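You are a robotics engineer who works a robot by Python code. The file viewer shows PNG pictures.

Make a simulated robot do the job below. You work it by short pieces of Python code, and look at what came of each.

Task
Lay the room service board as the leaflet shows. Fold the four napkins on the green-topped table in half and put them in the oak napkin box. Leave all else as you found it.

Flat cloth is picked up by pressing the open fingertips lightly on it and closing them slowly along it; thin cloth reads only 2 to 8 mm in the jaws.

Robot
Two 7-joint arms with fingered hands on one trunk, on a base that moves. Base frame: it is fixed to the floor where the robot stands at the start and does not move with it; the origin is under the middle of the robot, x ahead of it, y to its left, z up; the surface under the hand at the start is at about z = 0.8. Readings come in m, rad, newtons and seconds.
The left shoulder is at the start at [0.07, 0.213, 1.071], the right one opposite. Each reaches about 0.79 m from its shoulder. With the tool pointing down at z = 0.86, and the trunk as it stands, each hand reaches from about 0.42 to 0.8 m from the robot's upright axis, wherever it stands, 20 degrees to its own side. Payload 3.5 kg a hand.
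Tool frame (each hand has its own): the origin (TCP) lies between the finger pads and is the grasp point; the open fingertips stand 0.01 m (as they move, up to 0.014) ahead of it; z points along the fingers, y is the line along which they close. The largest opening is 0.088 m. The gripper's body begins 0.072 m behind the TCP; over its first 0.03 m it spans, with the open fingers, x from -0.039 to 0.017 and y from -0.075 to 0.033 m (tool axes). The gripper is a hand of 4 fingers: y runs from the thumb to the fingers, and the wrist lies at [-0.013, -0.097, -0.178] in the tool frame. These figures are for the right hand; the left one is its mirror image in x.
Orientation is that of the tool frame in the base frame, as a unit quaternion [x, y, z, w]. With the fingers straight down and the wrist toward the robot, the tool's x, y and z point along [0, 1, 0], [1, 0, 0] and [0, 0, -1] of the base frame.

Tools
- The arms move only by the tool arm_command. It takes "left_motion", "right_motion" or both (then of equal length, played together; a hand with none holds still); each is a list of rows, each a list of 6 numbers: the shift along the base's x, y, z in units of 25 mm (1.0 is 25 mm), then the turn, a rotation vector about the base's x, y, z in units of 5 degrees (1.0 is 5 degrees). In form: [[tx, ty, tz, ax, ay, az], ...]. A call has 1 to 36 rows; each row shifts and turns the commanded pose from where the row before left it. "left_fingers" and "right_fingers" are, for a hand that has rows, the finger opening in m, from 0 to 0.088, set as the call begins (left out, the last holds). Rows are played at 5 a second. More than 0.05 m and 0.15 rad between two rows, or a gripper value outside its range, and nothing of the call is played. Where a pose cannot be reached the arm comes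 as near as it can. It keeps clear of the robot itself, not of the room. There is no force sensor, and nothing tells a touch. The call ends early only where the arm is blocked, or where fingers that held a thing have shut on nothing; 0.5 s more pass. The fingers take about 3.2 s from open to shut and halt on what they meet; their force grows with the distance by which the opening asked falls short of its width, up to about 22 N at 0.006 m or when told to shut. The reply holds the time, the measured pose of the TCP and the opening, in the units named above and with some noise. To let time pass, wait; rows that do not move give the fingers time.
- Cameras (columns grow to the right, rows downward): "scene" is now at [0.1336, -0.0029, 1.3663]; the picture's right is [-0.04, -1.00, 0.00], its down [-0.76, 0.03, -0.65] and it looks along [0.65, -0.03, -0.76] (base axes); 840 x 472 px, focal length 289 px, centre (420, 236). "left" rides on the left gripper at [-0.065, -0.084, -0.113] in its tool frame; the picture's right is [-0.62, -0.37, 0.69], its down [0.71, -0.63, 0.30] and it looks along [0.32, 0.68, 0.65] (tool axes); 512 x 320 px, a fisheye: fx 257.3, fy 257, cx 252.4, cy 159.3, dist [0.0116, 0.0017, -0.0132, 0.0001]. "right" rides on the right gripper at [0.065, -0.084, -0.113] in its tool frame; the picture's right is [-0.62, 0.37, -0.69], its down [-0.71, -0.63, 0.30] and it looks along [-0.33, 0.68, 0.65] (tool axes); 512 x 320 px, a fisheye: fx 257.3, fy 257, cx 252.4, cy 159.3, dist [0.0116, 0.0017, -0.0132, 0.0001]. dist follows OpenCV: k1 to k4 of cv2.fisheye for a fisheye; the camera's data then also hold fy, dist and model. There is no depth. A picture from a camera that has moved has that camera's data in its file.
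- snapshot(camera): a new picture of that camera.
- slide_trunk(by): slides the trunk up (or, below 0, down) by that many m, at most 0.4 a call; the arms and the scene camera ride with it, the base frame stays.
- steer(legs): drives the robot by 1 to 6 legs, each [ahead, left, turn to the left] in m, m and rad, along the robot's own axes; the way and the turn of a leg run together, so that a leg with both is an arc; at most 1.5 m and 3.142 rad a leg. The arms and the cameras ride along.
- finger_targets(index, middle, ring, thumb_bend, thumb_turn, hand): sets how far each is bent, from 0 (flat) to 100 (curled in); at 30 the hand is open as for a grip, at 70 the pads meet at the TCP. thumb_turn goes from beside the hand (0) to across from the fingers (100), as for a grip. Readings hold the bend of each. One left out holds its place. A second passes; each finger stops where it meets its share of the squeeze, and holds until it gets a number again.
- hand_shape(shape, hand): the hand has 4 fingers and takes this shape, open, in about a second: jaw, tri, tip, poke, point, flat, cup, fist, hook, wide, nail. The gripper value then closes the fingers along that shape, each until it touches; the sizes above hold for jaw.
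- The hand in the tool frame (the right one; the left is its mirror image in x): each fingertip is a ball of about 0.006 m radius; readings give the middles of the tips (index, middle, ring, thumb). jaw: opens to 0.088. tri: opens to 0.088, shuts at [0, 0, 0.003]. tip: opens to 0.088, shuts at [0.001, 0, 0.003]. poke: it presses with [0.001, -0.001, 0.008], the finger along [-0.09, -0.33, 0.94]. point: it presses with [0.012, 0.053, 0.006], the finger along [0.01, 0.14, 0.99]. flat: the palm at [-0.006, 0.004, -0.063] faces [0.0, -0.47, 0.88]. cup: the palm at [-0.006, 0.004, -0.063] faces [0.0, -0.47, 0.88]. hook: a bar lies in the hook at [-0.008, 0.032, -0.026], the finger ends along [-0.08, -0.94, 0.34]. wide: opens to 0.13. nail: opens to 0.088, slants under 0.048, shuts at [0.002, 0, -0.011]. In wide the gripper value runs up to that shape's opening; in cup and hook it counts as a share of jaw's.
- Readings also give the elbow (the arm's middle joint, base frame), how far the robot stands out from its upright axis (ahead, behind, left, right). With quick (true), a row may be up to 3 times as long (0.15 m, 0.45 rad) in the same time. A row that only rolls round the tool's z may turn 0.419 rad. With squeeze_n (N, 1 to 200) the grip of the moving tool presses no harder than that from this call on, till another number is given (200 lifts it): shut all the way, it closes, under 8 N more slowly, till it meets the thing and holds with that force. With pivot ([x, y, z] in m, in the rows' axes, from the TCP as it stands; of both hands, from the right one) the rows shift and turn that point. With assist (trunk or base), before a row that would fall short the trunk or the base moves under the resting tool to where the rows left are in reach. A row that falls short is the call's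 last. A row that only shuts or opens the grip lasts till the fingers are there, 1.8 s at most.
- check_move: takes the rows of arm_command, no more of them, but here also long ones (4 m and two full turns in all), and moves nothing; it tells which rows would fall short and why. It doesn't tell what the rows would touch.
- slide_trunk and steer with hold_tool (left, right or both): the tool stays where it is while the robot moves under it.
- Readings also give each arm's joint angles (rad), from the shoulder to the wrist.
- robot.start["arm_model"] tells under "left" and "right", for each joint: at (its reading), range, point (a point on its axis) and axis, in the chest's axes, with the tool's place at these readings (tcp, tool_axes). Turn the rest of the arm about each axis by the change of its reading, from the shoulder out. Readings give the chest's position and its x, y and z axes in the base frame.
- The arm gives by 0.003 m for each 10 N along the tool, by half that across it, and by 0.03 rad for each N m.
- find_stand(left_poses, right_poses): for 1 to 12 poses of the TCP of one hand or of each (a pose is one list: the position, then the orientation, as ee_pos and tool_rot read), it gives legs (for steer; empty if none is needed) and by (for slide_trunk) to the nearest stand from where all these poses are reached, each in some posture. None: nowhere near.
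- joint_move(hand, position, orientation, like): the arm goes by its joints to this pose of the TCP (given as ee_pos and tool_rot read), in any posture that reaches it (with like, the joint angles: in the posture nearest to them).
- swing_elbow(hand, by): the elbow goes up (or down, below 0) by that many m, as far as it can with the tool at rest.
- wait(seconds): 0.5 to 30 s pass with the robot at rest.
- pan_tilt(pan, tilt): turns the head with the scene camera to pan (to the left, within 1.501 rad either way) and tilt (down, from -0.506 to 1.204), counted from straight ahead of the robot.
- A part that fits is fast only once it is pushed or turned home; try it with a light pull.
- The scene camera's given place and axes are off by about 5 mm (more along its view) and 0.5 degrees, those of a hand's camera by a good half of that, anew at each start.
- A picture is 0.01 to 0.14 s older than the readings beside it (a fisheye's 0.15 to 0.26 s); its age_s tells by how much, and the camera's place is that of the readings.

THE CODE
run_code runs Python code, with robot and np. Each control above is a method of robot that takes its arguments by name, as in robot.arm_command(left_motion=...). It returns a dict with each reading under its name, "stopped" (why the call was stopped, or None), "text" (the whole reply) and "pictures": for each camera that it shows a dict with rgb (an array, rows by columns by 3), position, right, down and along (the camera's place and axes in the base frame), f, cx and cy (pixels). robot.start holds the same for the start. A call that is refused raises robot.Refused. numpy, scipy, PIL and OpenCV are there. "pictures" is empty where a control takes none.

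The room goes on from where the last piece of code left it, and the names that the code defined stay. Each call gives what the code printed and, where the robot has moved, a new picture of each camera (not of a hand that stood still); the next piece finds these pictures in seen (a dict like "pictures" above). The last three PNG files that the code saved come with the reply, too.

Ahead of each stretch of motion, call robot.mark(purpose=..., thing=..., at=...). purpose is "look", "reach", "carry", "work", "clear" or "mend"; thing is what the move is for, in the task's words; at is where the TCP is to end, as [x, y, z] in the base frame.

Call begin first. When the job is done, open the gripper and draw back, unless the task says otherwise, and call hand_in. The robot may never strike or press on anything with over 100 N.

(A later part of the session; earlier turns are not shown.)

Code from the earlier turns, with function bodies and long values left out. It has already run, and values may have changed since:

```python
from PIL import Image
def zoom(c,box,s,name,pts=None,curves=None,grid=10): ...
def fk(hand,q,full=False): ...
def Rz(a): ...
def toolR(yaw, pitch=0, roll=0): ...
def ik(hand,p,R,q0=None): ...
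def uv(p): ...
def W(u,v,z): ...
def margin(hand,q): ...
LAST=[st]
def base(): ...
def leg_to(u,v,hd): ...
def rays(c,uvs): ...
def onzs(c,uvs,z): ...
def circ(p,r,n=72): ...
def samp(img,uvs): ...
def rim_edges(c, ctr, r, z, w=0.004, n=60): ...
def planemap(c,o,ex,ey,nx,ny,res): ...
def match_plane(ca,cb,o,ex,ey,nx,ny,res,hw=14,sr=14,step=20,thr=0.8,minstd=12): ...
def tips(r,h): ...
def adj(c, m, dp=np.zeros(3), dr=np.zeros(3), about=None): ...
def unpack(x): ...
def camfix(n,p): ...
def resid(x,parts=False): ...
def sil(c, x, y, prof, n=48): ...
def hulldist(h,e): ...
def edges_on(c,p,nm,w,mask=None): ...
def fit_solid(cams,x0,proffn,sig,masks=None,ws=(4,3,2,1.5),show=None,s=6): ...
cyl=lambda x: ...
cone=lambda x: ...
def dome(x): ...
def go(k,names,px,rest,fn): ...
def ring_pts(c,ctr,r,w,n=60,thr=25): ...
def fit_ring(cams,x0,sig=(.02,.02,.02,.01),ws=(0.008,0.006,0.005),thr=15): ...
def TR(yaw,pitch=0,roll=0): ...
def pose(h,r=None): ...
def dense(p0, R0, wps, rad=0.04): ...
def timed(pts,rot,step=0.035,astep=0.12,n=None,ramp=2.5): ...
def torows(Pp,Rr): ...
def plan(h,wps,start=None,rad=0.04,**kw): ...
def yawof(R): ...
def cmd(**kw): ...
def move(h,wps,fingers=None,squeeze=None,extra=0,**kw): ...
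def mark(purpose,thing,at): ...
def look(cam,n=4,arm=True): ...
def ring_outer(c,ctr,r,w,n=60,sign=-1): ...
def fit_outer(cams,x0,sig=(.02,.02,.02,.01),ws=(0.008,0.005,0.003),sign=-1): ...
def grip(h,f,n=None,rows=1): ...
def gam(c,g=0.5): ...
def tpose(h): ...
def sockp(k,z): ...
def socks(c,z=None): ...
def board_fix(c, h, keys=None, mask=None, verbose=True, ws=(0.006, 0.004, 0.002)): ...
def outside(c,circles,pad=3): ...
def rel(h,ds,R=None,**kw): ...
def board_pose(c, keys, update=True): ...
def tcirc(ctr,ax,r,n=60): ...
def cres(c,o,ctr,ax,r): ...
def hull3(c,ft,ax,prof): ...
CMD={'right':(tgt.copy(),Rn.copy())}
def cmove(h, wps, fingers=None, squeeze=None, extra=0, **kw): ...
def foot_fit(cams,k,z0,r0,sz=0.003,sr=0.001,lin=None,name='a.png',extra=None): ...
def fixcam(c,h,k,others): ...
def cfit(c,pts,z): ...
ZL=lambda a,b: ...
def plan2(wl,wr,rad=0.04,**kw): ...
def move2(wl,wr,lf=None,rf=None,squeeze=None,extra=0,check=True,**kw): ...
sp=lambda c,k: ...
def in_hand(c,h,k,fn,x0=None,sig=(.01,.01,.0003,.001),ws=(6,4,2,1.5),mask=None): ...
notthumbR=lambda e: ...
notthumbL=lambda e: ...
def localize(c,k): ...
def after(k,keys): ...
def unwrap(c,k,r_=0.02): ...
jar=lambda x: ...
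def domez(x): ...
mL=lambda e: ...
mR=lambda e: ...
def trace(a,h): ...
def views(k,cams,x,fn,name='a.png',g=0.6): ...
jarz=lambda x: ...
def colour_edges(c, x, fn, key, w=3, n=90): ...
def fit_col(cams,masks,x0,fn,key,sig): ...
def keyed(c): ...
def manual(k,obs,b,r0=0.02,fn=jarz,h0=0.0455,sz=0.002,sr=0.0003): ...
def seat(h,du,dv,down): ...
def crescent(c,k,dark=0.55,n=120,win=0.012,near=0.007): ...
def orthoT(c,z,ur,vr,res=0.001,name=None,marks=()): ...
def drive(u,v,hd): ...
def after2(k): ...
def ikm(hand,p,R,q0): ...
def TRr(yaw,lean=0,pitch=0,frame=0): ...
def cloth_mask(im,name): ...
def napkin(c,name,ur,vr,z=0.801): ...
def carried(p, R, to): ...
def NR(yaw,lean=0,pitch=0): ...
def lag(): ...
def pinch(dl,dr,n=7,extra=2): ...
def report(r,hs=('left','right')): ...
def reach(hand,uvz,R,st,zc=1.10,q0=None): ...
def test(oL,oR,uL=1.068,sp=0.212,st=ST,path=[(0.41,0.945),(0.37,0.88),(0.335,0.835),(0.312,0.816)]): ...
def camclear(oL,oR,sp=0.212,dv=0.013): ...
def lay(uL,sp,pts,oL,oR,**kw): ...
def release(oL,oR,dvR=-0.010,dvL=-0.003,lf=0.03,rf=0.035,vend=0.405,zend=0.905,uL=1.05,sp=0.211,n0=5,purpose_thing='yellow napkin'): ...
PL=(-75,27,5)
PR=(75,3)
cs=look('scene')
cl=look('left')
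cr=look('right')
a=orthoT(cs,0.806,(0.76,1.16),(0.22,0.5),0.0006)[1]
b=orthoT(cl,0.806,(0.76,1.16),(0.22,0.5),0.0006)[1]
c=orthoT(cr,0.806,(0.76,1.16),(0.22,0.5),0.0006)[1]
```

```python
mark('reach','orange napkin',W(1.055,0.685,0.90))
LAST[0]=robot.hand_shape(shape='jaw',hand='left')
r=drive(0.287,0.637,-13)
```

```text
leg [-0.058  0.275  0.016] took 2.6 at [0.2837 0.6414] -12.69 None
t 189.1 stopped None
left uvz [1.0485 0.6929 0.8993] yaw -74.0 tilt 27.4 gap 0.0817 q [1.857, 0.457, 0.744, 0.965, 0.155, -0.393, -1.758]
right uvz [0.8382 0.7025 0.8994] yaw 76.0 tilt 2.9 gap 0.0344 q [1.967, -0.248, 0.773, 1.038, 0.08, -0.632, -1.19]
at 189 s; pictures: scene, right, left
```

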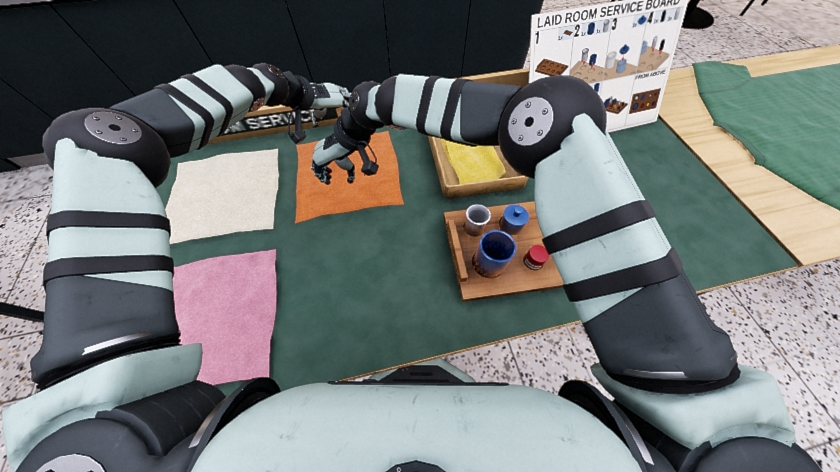

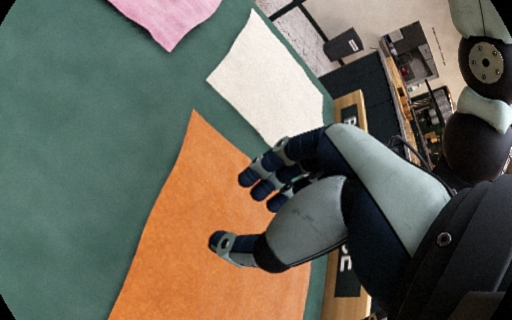

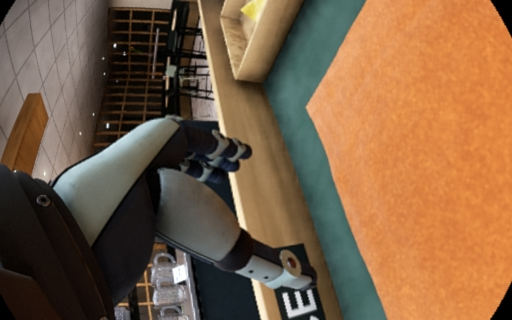

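```python
cs=look('scene'); cl=look('left'); cr=look('right')
ims=[orthoT(c,0.800,(0.78,1.14),(0.52,0.86),0.0007)[1] for c in (cs,cl,cr)]
Image.fromarray(np.hstack(ims)).save('o.png')
print(LAST[0]['left_fingertips'],LAST[0]['right_fingertips'])
def tips(h,R,op):
    s=-1 if h=='left' else 1; y=op/2+0.006
    T=np.array([[s*0.005,y,0.003],[-s*0.009,y,0.0035],[-s*0.023,y,0.0005],[0,-y,0.003]])
    return np.array([np.r_[uv(R@t),(R@t)[2]] for t in T])*1000
for o in [(-75,27,5),(-75,27,3),(-75,27,2),(-75,27,0)]:
    print(o,tips('left',NR(*o),0.055)[:,2].round(1),tips('left',NR(*o),0.012)[:,2].round(1),tips('left',NR(*o),0.055)[:,:2].round(0).tolist())
for o in [(75,3),(75,0)]:
    print(o,tips('right',NR(*o),0.055)[:,2].round(1),tips('right',NR(*o),0.055)[:,:2].round(0).tolist())
st=(0.2837,0.6414,-12.69)
for uL in (1.058,1.063):
  for o in [(-75,27,3),(-75,28,2),(-75,29,2),(-72,27,2)]:
    e=reach('left',(uL,0.687,0.806),NR(*o),st); print(uL,o,round(e[1],2),round(e[0][3],2))
```

```text
[[-0.005, 0.0479, 0.003], [0.0086, 0.0496, 0.0034], [0.0236, 0.0504, 0.0003], [-0.0007, -0.0502, 0.0016]] [[0.0042, 0.0232, 0.0035], [-0.0091, 0.0234, 0.0038], [-0.0224, 0.024, -0.0005], [-0.0006, -0.0235, 0.0015]]
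(-75, 27, 5) [-2.   3.9 12.9 -5.6] [-3.9  2.  11.  -3.7] [[6.0, -33.0], [18.0, -30.0], [28.0, -26.0], [-7.0, 32.0]]
(-75, 27, 3) [-3.2  2.7 11.7 -4.4] [-4.3  1.6 10.6 -3.3] [[6.0, -33.0], [18.0, -30.0], [29.0, -26.0], [-7.0, 33.0]]
(-75, 27, 2) [-3.8  2.1 11.2 -3.8] [-4.5  1.4 10.4 -3.1] [[6.0, -33.0], [18.0, -30.0], [29.0, -27.0], [-7.0, 33.0]]
(-75, 27, 0) [-4.9  1.  10.  -2.7] [-4.9  1.  10.  -2.7] [[6.0, -33.0], [18.0, -30.0], [29.0, -27.0], [-7.0, 33.0]]
(75, 3) [-3.3 -3.   0.7 -3. ] [[4.0, 34.0], [18.0, 30.0], [31.0, 26.0], [-9.0, -32.0]]
(75, 0) [-3.  -3.5 -0.5 -3. ] [[4.0, 34.0], [17.0, 30.0], [31.0, 26.0], [-9.0, -32.0]]
1.058 (-75, 27, 3) 0.0 0.45
1.058 (-75, 28, 2) 0.0 0.49
1.058 (-75, 29, 2) 0.0 0.54
1.058 (-72, 27, 2) 0.0 0.51
1.063 (-75, 27, 3) 0.05 0.29
1.063 (-75, 28, 2) 0.0 0.35
1.063 (-75, 29, 2) 0.0 0.43
1.063 (-72, 27, 2) 0.0 0.39
at 192 s; pictures: o.png
```

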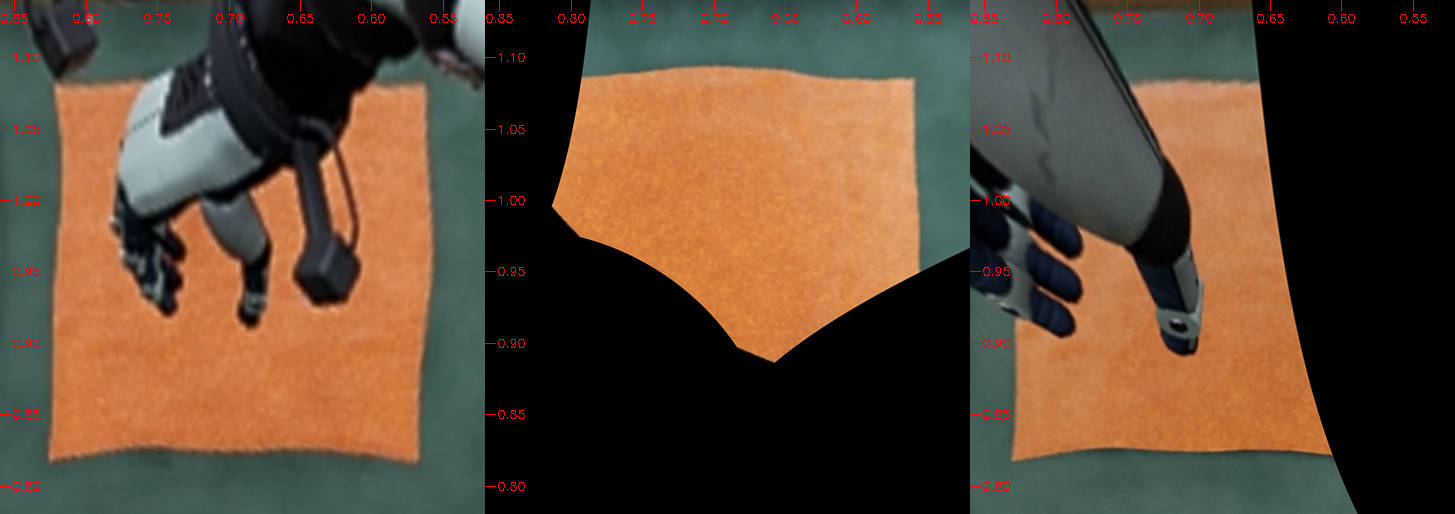

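```python
PL=(-75,29,3); PR=(75,2)
pl=W(1.062,0.691,0.8058); pr=W(0.848,0.700,0.8058)
mark('reach','orange napkin',pl)
r=move2([(pl+[0,0,0.03],NR(*PL),0.02),(pl,None)],[(pr+[0,0,0.03],NR(*PR),0.02),(pr,None)],lf=0.055,rf=0.055,step=0.018,ramp=3,extra=1); lag()
```

```text
t 193.9 stopped None
left uvz [1.061  0.6888 0.8092] yaw -75.0 tilt 29.2 gap 0.0564 q [1.592, 0.339, 0.719, 0.677, 0.021, -0.408, -1.778]
right uvz [0.8476 0.6987 0.8084] yaw 75.1 tilt 2.0 gap 0.0534 q [1.716, -0.316, 0.663, 0.836, 0.03, -0.606, -1.244]
left lag mm [-1.  -2.2  3.4] [[-0.005, 0.0343, 0.0031], [0.0088, 0.0344, 0.0031], [0.0016, -0.0346, 0.003]]
right lag mm [-0.4 -1.3  2.6] [[0.0052, 0.0328, 0.0032], [-0.0091, 0.0334, 0.0033], [-0.0011, -0.0338, 0.0019]]
at 194 s; pictures: scene, right, left
```

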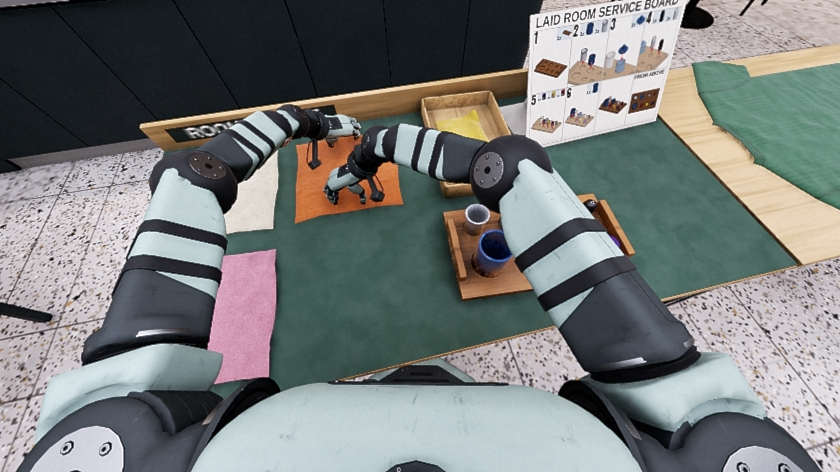

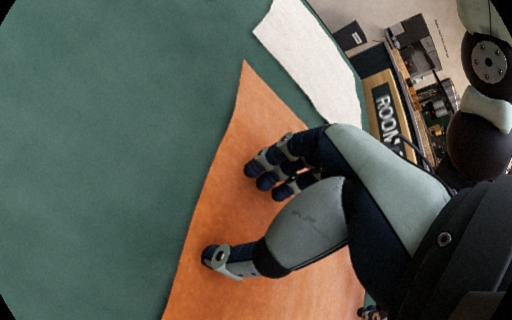

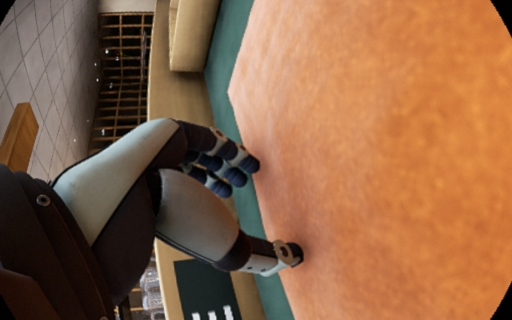

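```python
def softpinch(dl,dr,n=15,sq=7):
    e=np.ones(n)/n; a={}
    for h,d in (('left',dl),('right',dr)):
        a[h+'_motion']=np.hstack([np.outer(e,d)/0.025,np.zeros((n,3))]).tolist()
        CMD[h]=(CMD[h][0]+d,CMD[h][1])
    r=cmd(left_fingers=0.0,right_fingers=0.0,squeeze_n=sq,**a); lag(); print(r['left_bend'],r['right_bend']); return r
mark('work','orange napkin',CMD['left'][0])
r=softpinch(W(-0.0015,0,0.0014),W(0.0015,0,0.0008))
```

```text
t 199.6 stopped None
left uvz [1.0619 0.687  0.8111] yaw -75.2 tilt 29.4 gap 0.0 q [1.595, 0.344, 0.723, 0.686, 0.01, -0.405, -1.778]
right uvz [0.8489 0.6992 0.8081] yaw 75.2 tilt 1.9 gap 0.0032 q [1.712, -0.321, 0.663, 0.824, 0.031, -0.614, -1.243]
left lag mm [ 1.4 -4.   3.9] [[-0.0053, 0.0073, 0.0052], [0.0102, -0.0017, 0.0025], [-0.0005, 0.0012, 0.0016]]
right lag mm [-0.6 -0.8  1.5] [[0.0042, 0.0119, 0.0025], [-0.0098, -0.0034, 0.0027], [0.0007, -0.0024, -0.0009]]
[65.0, 72.0, 72.0, 32.0, 100.0] [65.0, 73.0, 71.0, 73.0, 100.0]
at 200 s; pictures: scene, right, left
```

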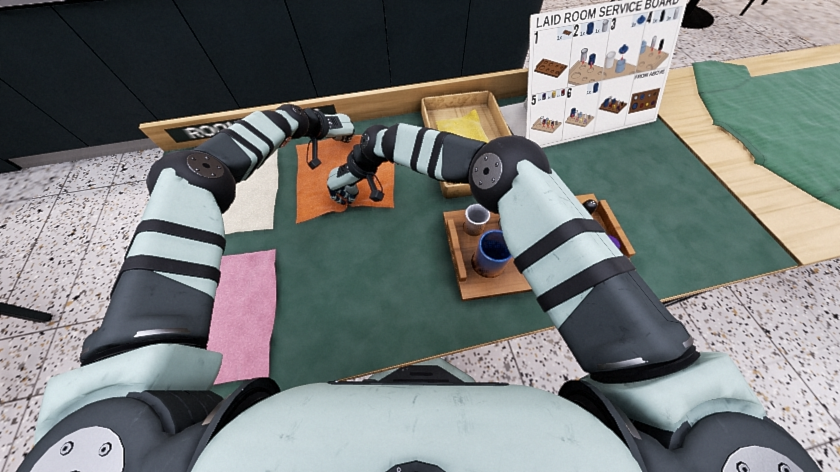

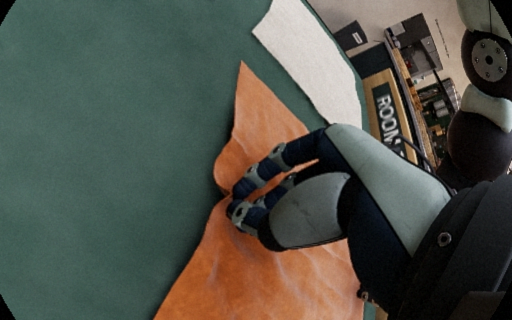

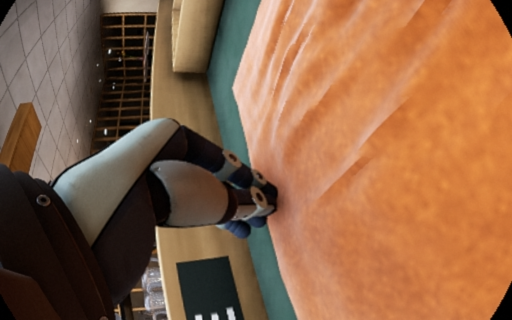

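```python
cs=look('scene'); cl=look('left'); cr=look('right')
print(LAST[0]['left_fingertips'],LAST[0]['right_fingertips'])
zoom(cl,(200,130,340,270),7,'l.png'); zoom(cr,(180,120,320,260),7,'r.png')
ims=[orthoT(c,0.800,(0.78,1.14),(0.52,0.86),0.0007)[1] for c in (cs,cl,cr)]
Image.fromarray(np.hstack(ims)).save('o.png')
```

```text
[[-0.0053, 0.0073, 0.0052], [0.0102, -0.0017, 0.0025], [0.0238, -0.0024, 0.0], [-0.0005, 0.0012, 0.0016]] [[0.0042, 0.0119, 0.0025], [-0.0098, -0.0034, 0.0027], [-0.0231, 0.0019, 0.0011], [0.0007, -0.0024, -0.0009]]
at 202 s; pictures: l.png, r.png, o.png
```

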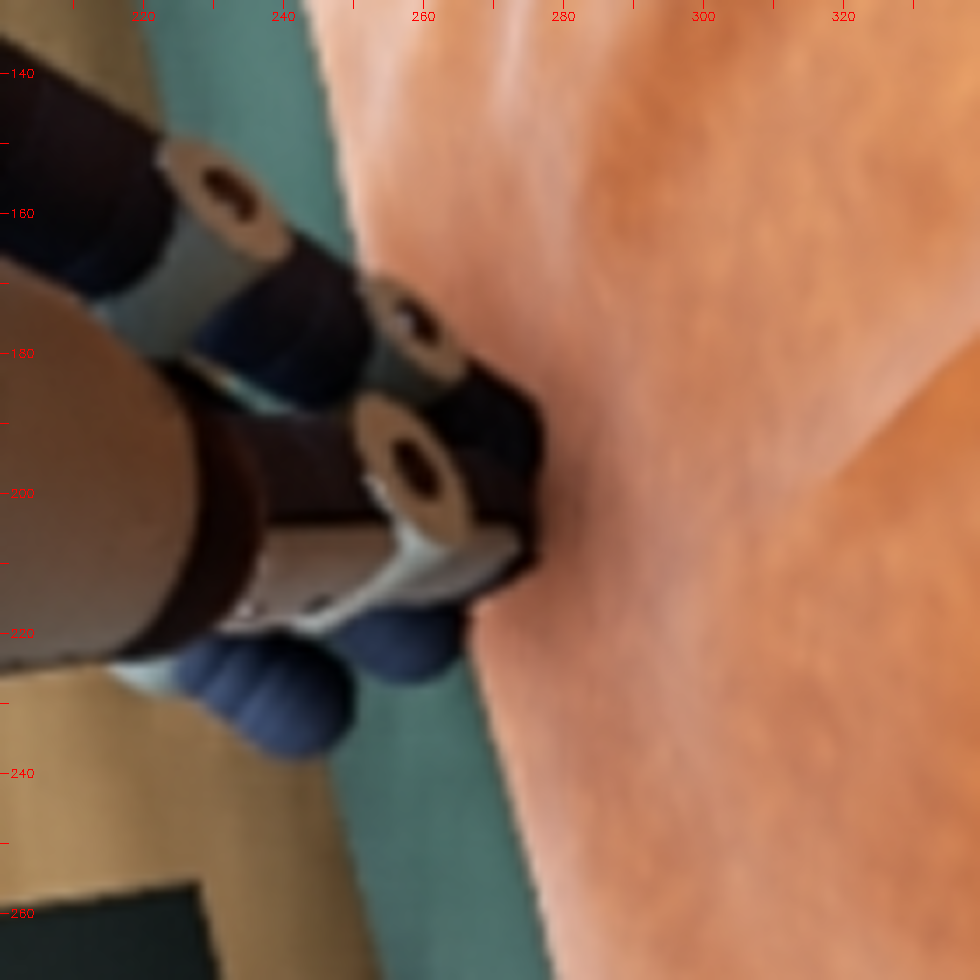

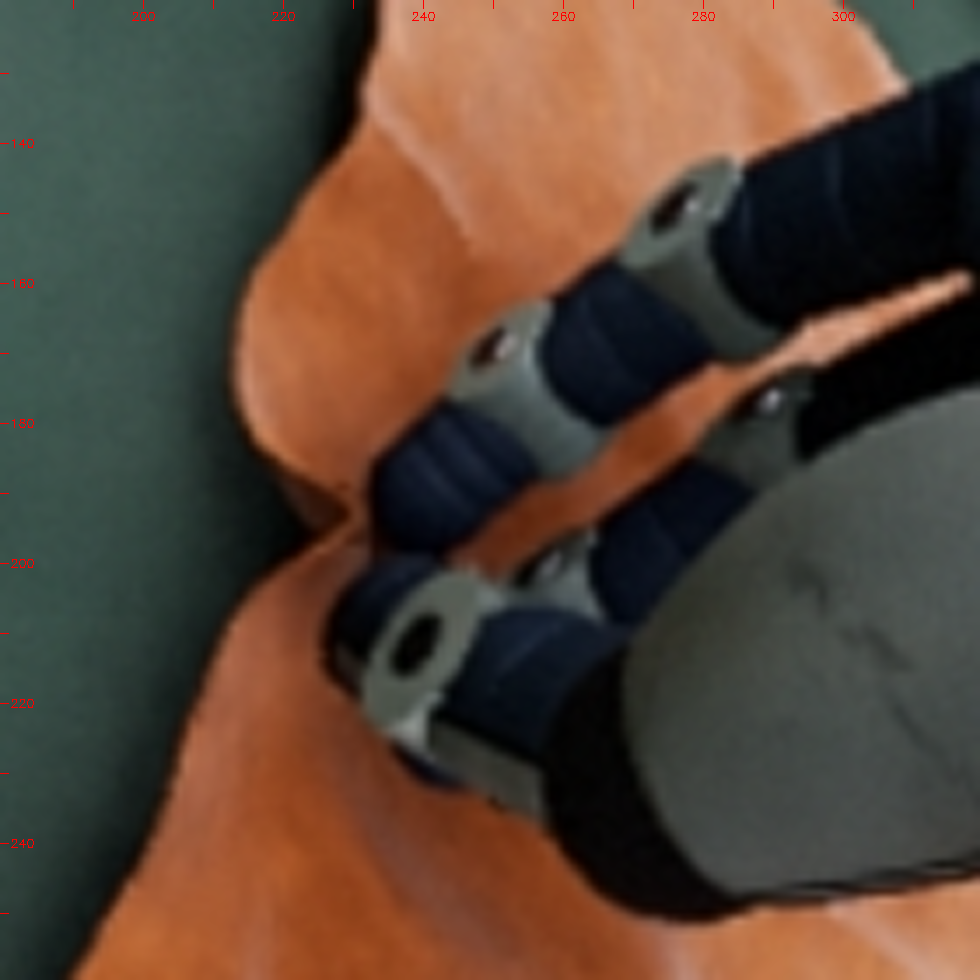

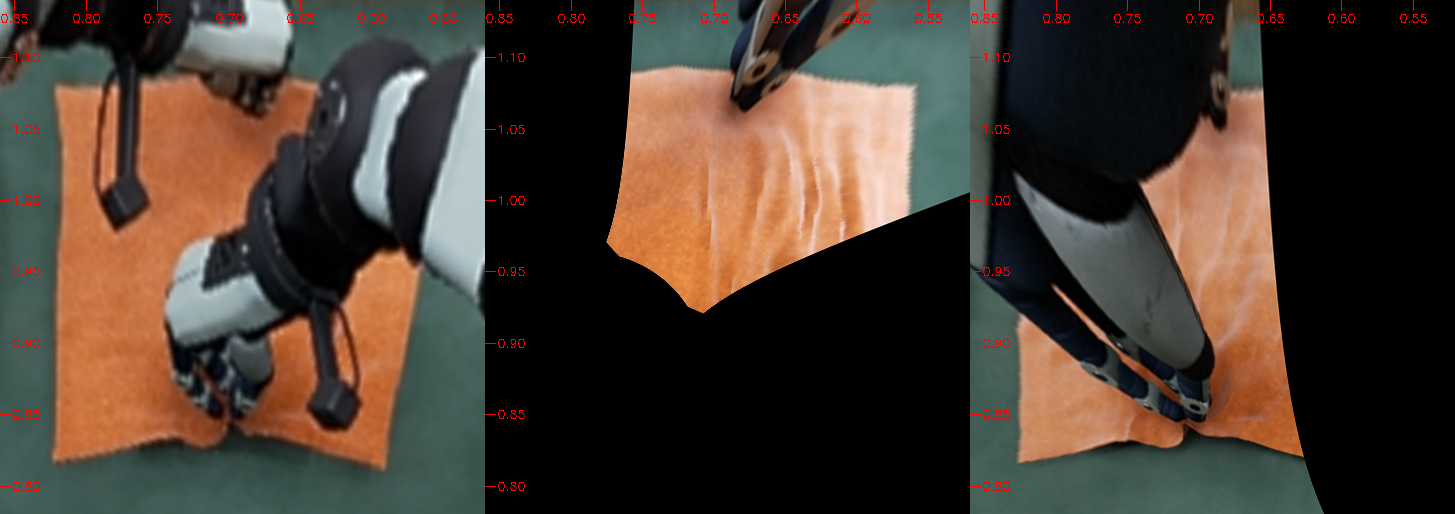

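```python
pl=CMD['left'][0]+[0,0,0.022]; pr=W(0.850,0.707,0.822)
mark('mend','orange napkin',pr)
a=plan2([(pl,None)],[(CMD['right'][0]+[0,0,0.009],None,0.004),(pr,NR(80))],n=5)
for k in a: a[k]+=[[0]*6]*4
r=cmd(left_fingers=0.055,right_fingers=0.055,**a); CMD['left']=(pl,CMD['left'][1]); CMD['right']=(pr,NR(80)); lag()
cs=look('scene'); cl=look('left'); cr=look('right')
zoom(cr,(140,40,360,320),4,'r.png')
ims=[orthoT(c,0.800,(0.78,1.14),(0.52,0.86),0.0007)[1] for c in (cs,cl,cr)]
Image.fromarray(np.hstack(ims)).save('o.png')
```

```text
t 204.6 stopped None
left uvz [1.0607 0.6897 0.8287] yaw -75.1 tilt 29.1 gap 0.0528 q [1.662, 0.367, 0.705, 0.761, 0.038, -0.396, -1.768]
right uvz [0.8496 0.7074 0.8232] yaw 79.7 tilt 0.0 gap 0.0559 q [1.686, -0.36, 0.66, 0.686, 0.009, -0.778, -1.26]
left lag mm [ 0.2 -1.3 -0.5] [[-0.005, 0.0327, 0.0029], [0.0097, 0.0346, 0.0047], [-0.0002, -0.034, 0.0021]]
right lag mm [-0.4  0.4  1.2] [[0.0052, 0.0331, 0.0037], [-0.0089, 0.0326, 0.0033], [0.0, -0.0341, 0.0029]]
at 205 s; pictures: scene, right, left, r.png, o.png
```

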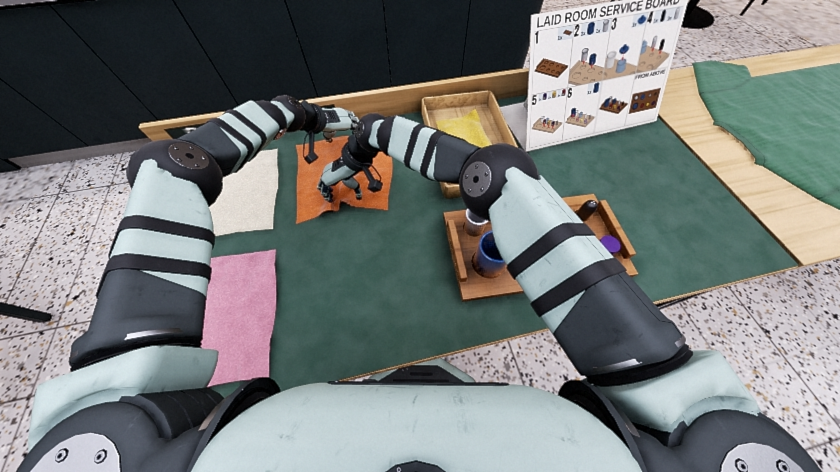

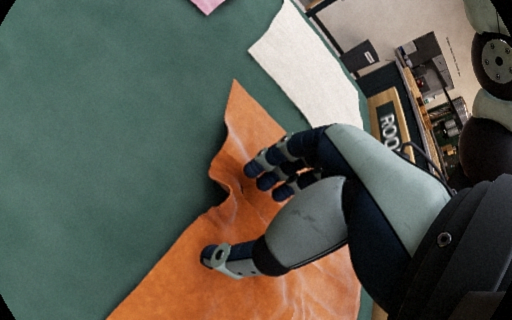

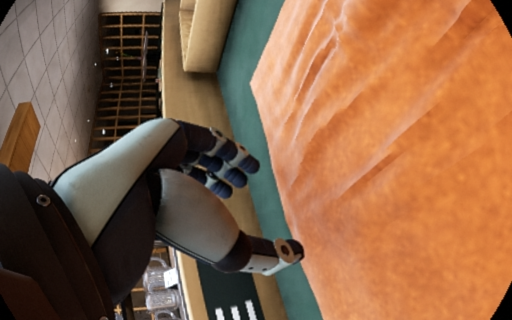

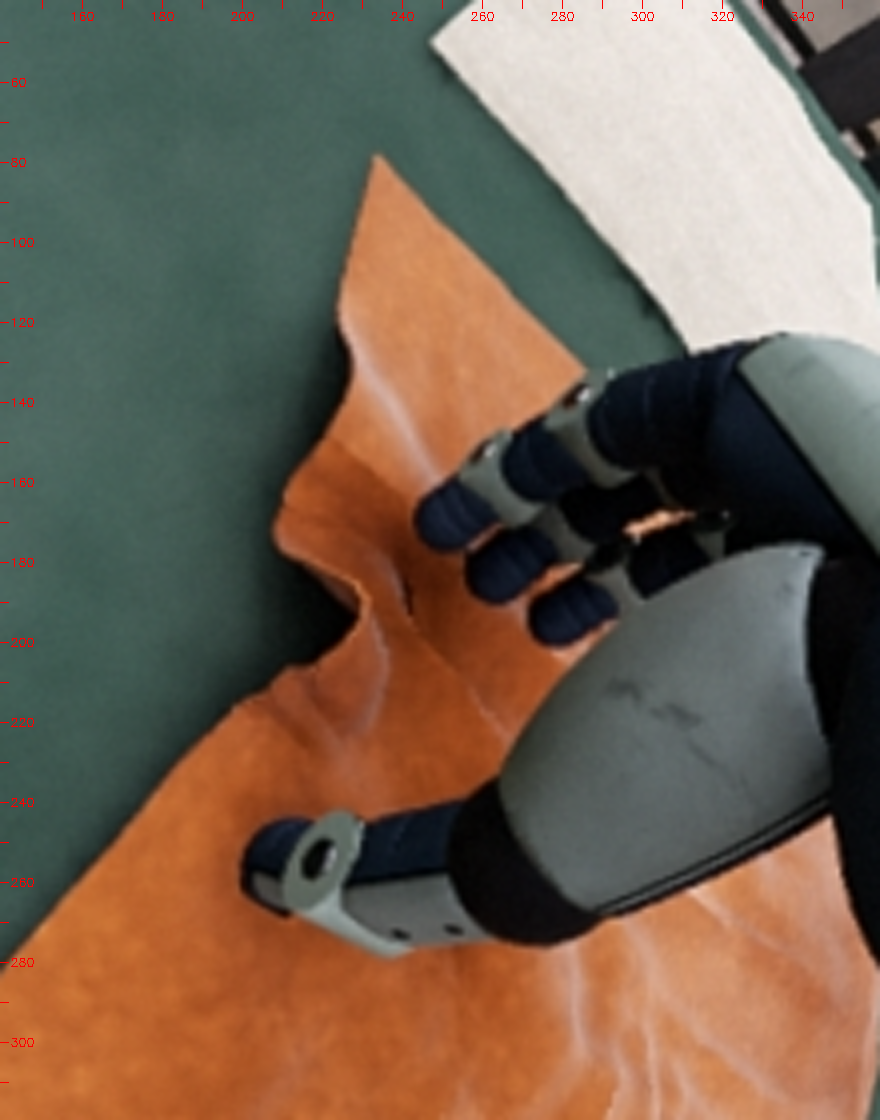

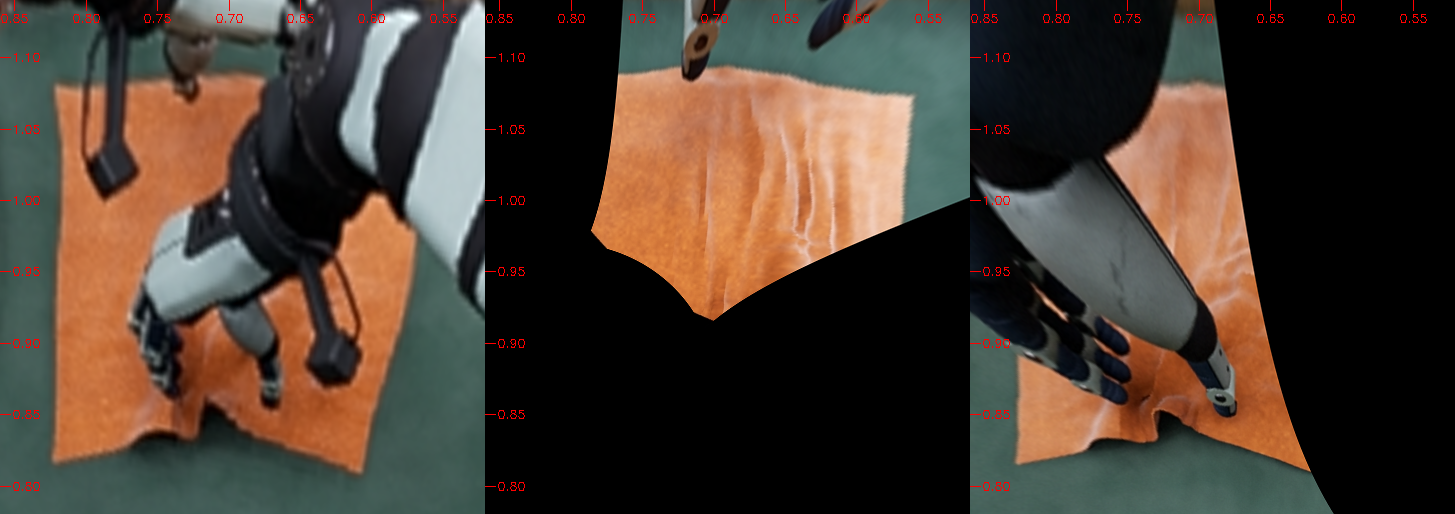

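```python
pl=W(1.062,0.716,0.86); pr=W(0.856,0.722,0.8062)
mark('mend','orange napkin',pr)
r=move2([(pl,None)],[(pr+[0,0,0.016],None,0.008),(pr,None)],rf=0.046,n=7,extra=1); lag()
cr=look('right'); zoom(cr,(160,100,320,300),5,'r.png')
```

```text
right hand would fall short: row 4, 6 (row 4: joint 2 at its end (1 is at the shoulder); short by 0.007 m and 0.0 rad; the last pose is in reach with the trunk moved by -0.05 m; with assist the robot looks for a place from which the rows are in reach)
left fingertips at the last pose, as now bent (base frame): [[1.241, 0.255, 0.857], [1.254, 0.253, 0.863], [1.264, 0.253, 0.873], [1.252, 0.322, 0.857]]
right fingertips at the last pose, as now bent (base frame): [[1.07, 0.394, 0.801], [1.082, 0.387, 0.802], [1.094, 0.381, 0.805], [1.04, 0.334, 0.802]]
Traceback (most recent call last):
  File "code112", line 3, in <module>
    r=move2([(pl,None)],[(pr+[0,0,0.016],None,0.008),(pr,None)],rf=0.046,n=7,extra=1); lag()
  File "code45", line 13, in move2
    if not t.startswith('every row is in reach'): print(t); raise Exception('not in reach')
                                                            ^^^^^^^^^^^^^^^^^^^^^^^^^^^^^^^
Exception: not in reach
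at 205 s; pictures: scene
```

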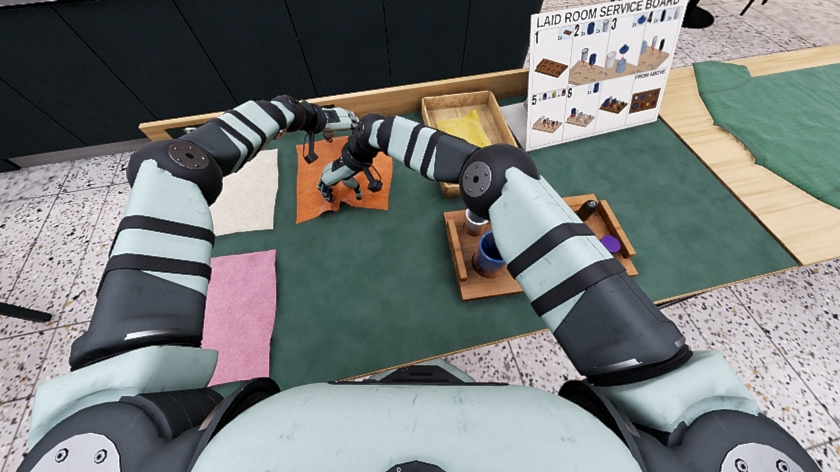

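```python
for o in [(80,0),(75,0),(70,0),(66,0),(75,3),(72,2),(75,0,2),(72,0,2),(75,2,2)]:
    e=reach('right',(0.855,0.721,0.806),NR(*o),st); print(o,round(e[1],2),e[0].round(2),tips('right',NR(*o),0.046)[:,2].round(1))
for zc in (1.07,1.05,1.03):
    e=reach('right',(0.855,0.721,0.806),NR(80),st,zc); e2=reach('left',(1.062,0.69,0.806),NR(-75,27,3),st,zc); e3=reach('left',(1.0,0.69,0.806),NR(-80,0,0),st,zc);print(zc,round(e[1],2),e[0].round(2),round(e2[1],2),e2[0].round(2),round(e3[1],2),e3[0].round(2))
```

```text
(80, 0) 1.53 [ 1.59 -0.36  0.85  0.61  0.25 -0.72 -1.53] [-3.  -3.5 -0.5 -3. ]
(75, 0) 1.1 [ 1.59 -0.36  0.89  0.63  0.31 -0.66 -1.5 ] [-3.  -3.5 -0.5 -3. ]
(70, 0) 0.72 [ 1.59 -0.36  0.93  0.64  0.37 -0.59 -1.47] [-3.  -3.5 -0.5 -3. ]
(66, 0) 0.44 [ 1.59 -0.36  0.97  0.65  0.43 -0.53 -1.45] [-3.  -3.5 -0.5 -3. ]
(75, 3) 0.71 [ 1.59 -0.36  0.93  0.65  0.37 -0.6  -1.57] [-3.3 -3.   0.7 -3. ]
(72, 2) 0.63 [ 1.59 -0.36  0.94  0.65  0.39 -0.58 -1.53] [-3.2 -3.2  0.3 -3. ]
(75, 0, 2) 0.72 [ 1.58 -0.36  0.87  0.61  0.27 -0.68 -1.48] [-2.  -2.5  0.5 -4. ]
(72, 0, 2) 0.46 [ 1.58 -0.36  0.9   0.62  0.31 -0.63 -1.47] [-2.  -2.5  0.5 -4. ]
(75, 2, 2) 0.45 [ 1.58 -0.36  0.9   0.62  0.31 -0.64 -1.53] [-2.2 -2.2  1.3 -4. ]
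1.07 1.22 [ 1.66 -0.36  0.85  0.63  0.25 -0.76 -1.47] 0.0 [ 1.58  0.28  0.72  0.51  0.04 -0.56 -1.74] 1.16 [ 1.54  0.23  0.65  0.29 -0.   -1.12 -1.46]
1.05 1.06 [ 1.7  -0.36  0.85  0.64  0.24 -0.79 -1.44] 0.0 [ 1.64  0.3   0.7   0.58  0.06 -0.56 -1.73] 0.98 [ 1.57  0.23  0.64  0.29 -0.   -1.15 -1.44]
1.03 0.93 [ 1.75 -0.36  0.84  0.65  0.23 -0.82 -1.4 ] 0.0 [ 1.7   0.31  0.7   0.62  0.09 -0.56 -1.73] 0.85 [ 1.61  0.23  0.63  0.29 -0.   -1.18 -1.42]
at 205 s; pictures: none, as the robot has not moved
```

```python
pl=W(1.062,0.716,0.86); pr=W(0.856,0.721,0.8062); PR=(74,3,1)
mark('mend','orange napkin',pr)
r=move2([(pl,None)],[(pr+[0,0,0.016],NR(*PR),0.008),(pr,None)],rf=0.046,n=7,extra=1); lag()
cr=look('right'); zoom(cr,(160,100,320,300),5,'r.png')
```

```text
t 206.5 stopped None
left uvz [1.0614 0.7155 0.8596] yaw -75.1 tilt 29.1 gap 0.0528 q [1.749, 0.429, 0.677, 0.829, 0.045, -0.431, -1.772]
right uvz [0.8556 0.7211 0.8094] yaw 74.1 tilt 3.4 gap 0.0464 q [1.681, -0.377, 0.66, 0.744, 0.033, -0.604, -1.22]
left lag mm [-0.6 -0.5 -0.4] [[-0.005, 0.0327, 0.0029], [0.0097, 0.0346, 0.0047], [-0.0002, -0.034, 0.0021]]
right lag mm [-0.4  0.1  3.2] [[0.0053, 0.0291, 0.0044], [-0.0091, 0.0289, 0.0033], [0.0005, -0.0297, 0.0034]]
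at 207 s; pictures: scene, right, left, r.png
```

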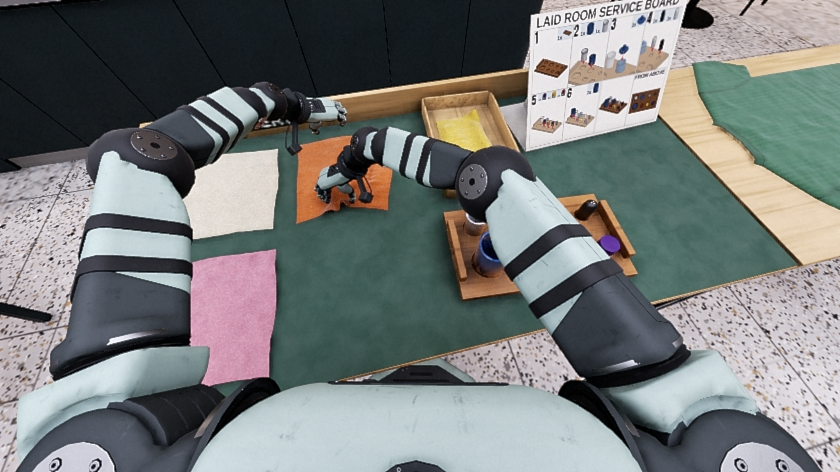

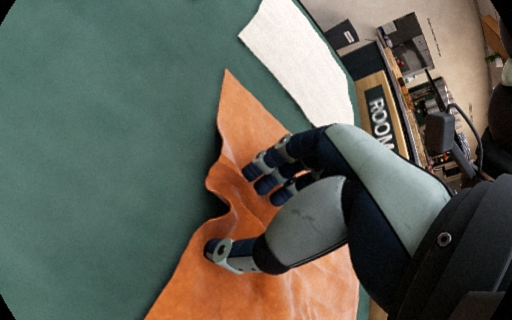

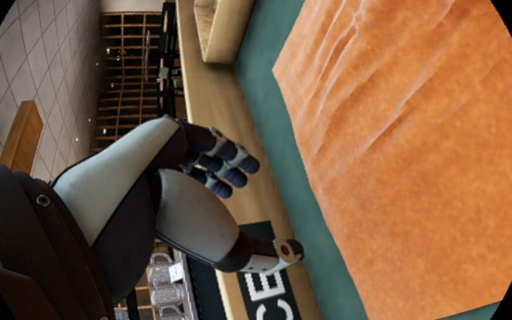

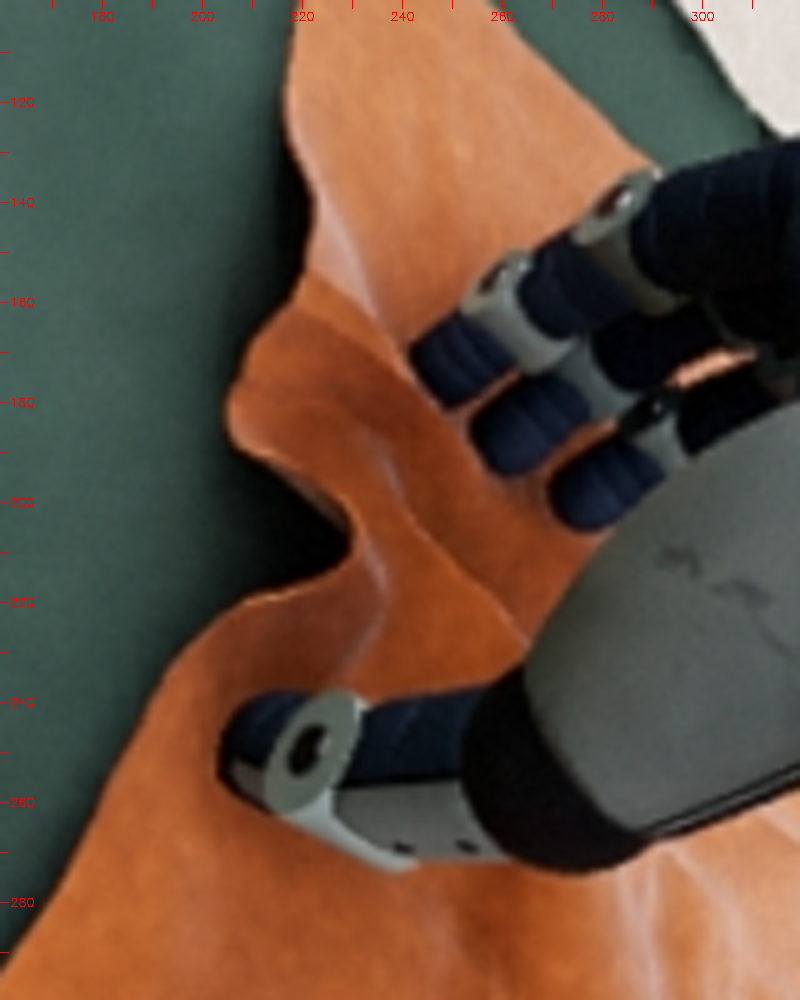

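```python
def soft1(h,d,n=13,sq=7,w0=0.5):
    e=np.ones(n)/n; w=(1-w0)*e.copy(); w[:2]+=w0/2
    rows=np.outer(e,[d[0],d[1],0])+np.outer(w,[0,0,d[2]])
    r=cmd(**{h+'_motion':np.hstack([rows/0.025,np.zeros((n,3))]).tolist(),h+'_fingers':0.0,'squeeze_n':sq})
    CMD[h]=(CMD[h][0]+d,CMD[h][1]); lag(); print(r[h+'_bend']); return r
mark('mend','orange napkin',CMD['right'][0])
r=soft1('right',W(0,0,0.002))
cr=look('right'); cs=look('scene'); zoom(cr,(160,100,320,300),5,'r.png')
ims=[orthoT(c,0.800,(0.78,1.14),(0.52,0.86),0.0007)[1] for c in (cs,cr)]
Image.fromarray(np.hstack(ims)).save('o.png')
```

```text
t 211.5 stopped None
right uvz [0.8553 0.7204 0.8091] yaw 74.1 tilt 3.2 gap 0.0 q [1.689, -0.374, 0.66, 0.757, 0.035, -0.597, -1.216]
left lag mm [-0.  -0.7 -0.6] [[-0.005, 0.0327, 0.0029], [0.0097, 0.0346, 0.0047], [-0.0002, -0.034, 0.0021]]
right lag mm [-0.7 -0.6  0.9] [[0.0039, -0.004, 0.0013], [-0.0097, -0.0027, 0.003], [-0.0001, -0.016, 0.0014]]
[72.0, 72.0, 72.0, 61.0, 100.0]
at 212 s; pictures: scene, right, r.png, o.png
```

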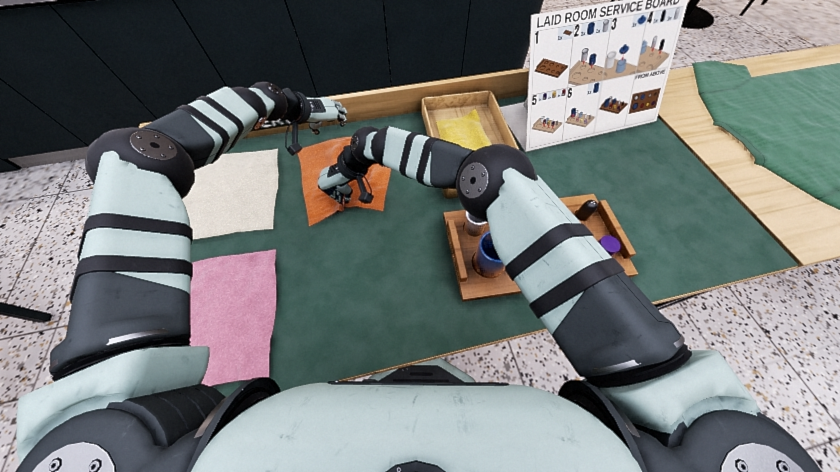

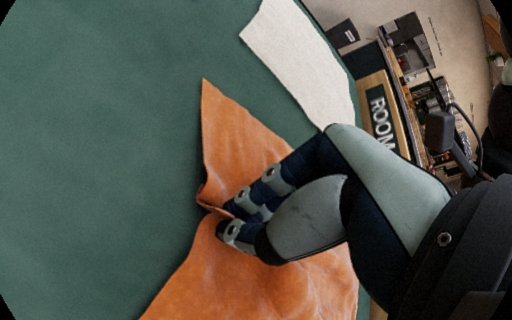

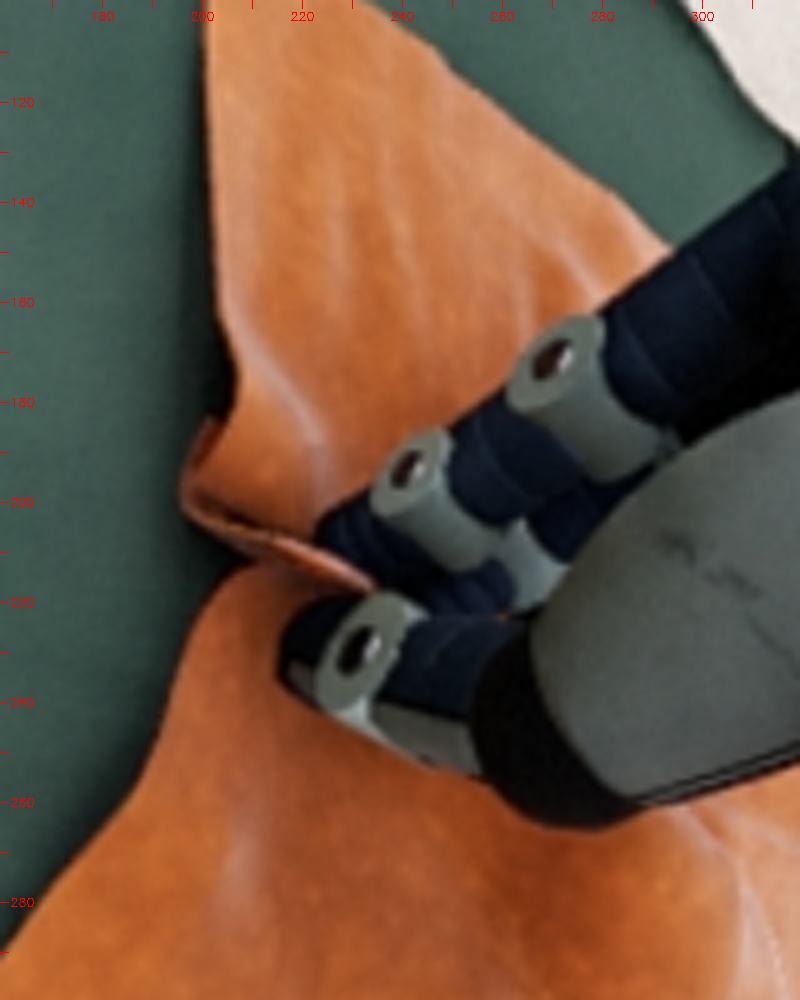

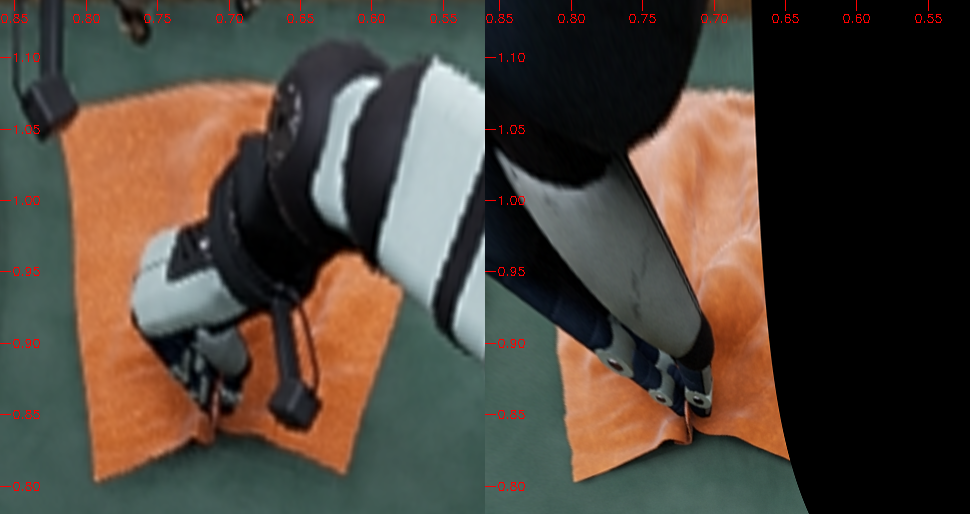

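```python
p0=CMD['right'][0]; pr=W(0.768,0.697,0.865); pl=W(0.968,0.692,0.85)
for o in [(-85,0,0),(-85,2,1),(-82,0,1)]:
    e=reach('left',(0.968,0.69,0.806),NR(*o),st); print(o,round(e[1],2),e[0].round(2),tips('left',NR(*o),0.05)[:,2].round(1))
a=plan2([(pl,NR(-84,1,1))],[(p0+W(-0.003,-0.001,0.04),None,0.03),(pr,NR(80,2))],step=0.016,ramp=3)
pre=[[0,0,0.0012/0.025,0,0,0]]*2
a['right_motion']=pre+a['right_motion']; a['left_motion']=[[0]*6]*2+a['left_motion']
print(robot.check_move(**a)['text'][:200])
mark('mend','orange napkin',pr)
r=cmd(right_fingers=0.0,left_fingers=0.05,squeeze_n=12,**a)
CMD['right']=(pr+[0,0,0.0024],NR(80,2)); CMD['left']=(pl,NR(-84,1,1)); lag()
```

```text
(-85, 0, 0) 0.0 [ 1.51  0.25  0.69  0.37  0.06 -1.13 -1.61] [-3.  -3.5 -0.5 -3. ]
(-85, 2, 1) 0.0 [ 1.57  0.31  0.7   0.53  0.07 -1.01 -1.65] [-2.6 -2.6  0.8 -3.5]
(-82, 0, 1) 0.0 [ 1.56  0.31  0.71  0.51  0.09 -1.02 -1.61] [-2.5 -3.   0.  -3.5]
every row is in reach
left fingertips at the last pose, as now bent (base frame): [[1.138, 0.269, 0.848], [1.152, 0.264, 0.847], [1.165, 0.26, 0.851], [1.16, 0.332, 0.848]]
right fingertips at the las
t 215.2 stopped None
left uvz [0.9689 0.6914 0.8508] yaw -84.0 tilt 1.5 gap 0.0505 q [1.759, 0.394, 0.682, 0.78, 0.141, -0.949, -1.637]
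right uvz [0.7681 0.6963 0.8683] yaw 79.8 tilt 1.7 gap 0.0 q [2.04, -0.154, 0.775, 1.422, 0.037, -0.417, -1.215]
left lag mm [ 0.9 -0.6  0.8] [[-0.0054, 0.0315, 0.0034], [0.0097, 0.0313, 0.0026], [0.0, -0.0323, 0.0026]]
right lag mm [ 0.1 -0.7  0.9] [[0.0059, -0.0034, 0.0025], [-0.0094, -0.0023, 0.0032], [-0.0004, -0.0141, 0.0018]]
at 215 s; pictures: scene, right, left
```

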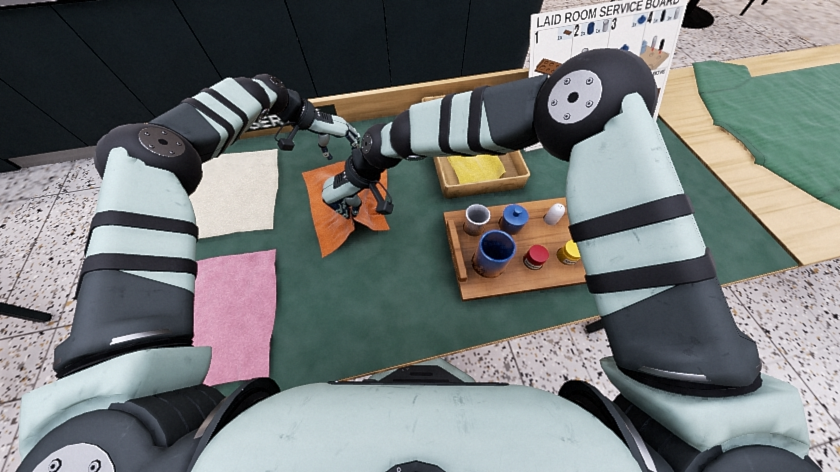

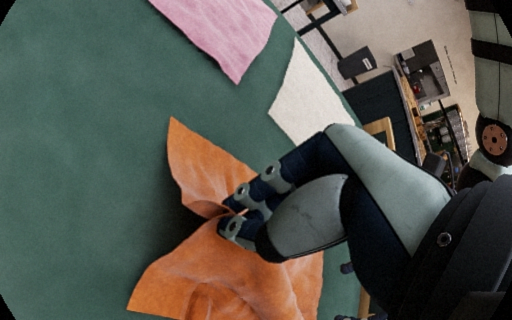

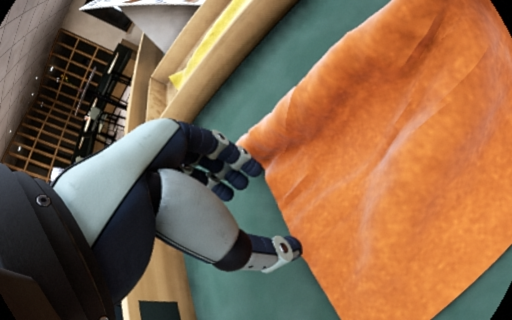

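```python
cs=look('scene'); cl=look('left'); cr=look('right')
ims=[orthoT(c,0.800,(0.68,1.06),(0.52,0.86),0.0007)[1] for c in (cs,cl,cr)]
Image.fromarray(np.hstack(ims)).save('o.png')
zoom(cl,(200,0,512,320),3,'l.png'); zoom(cs,(280,130,420,270),7,'s.png')
```

```text
at 215 s; pictures: o.png, l.png, s.png
```

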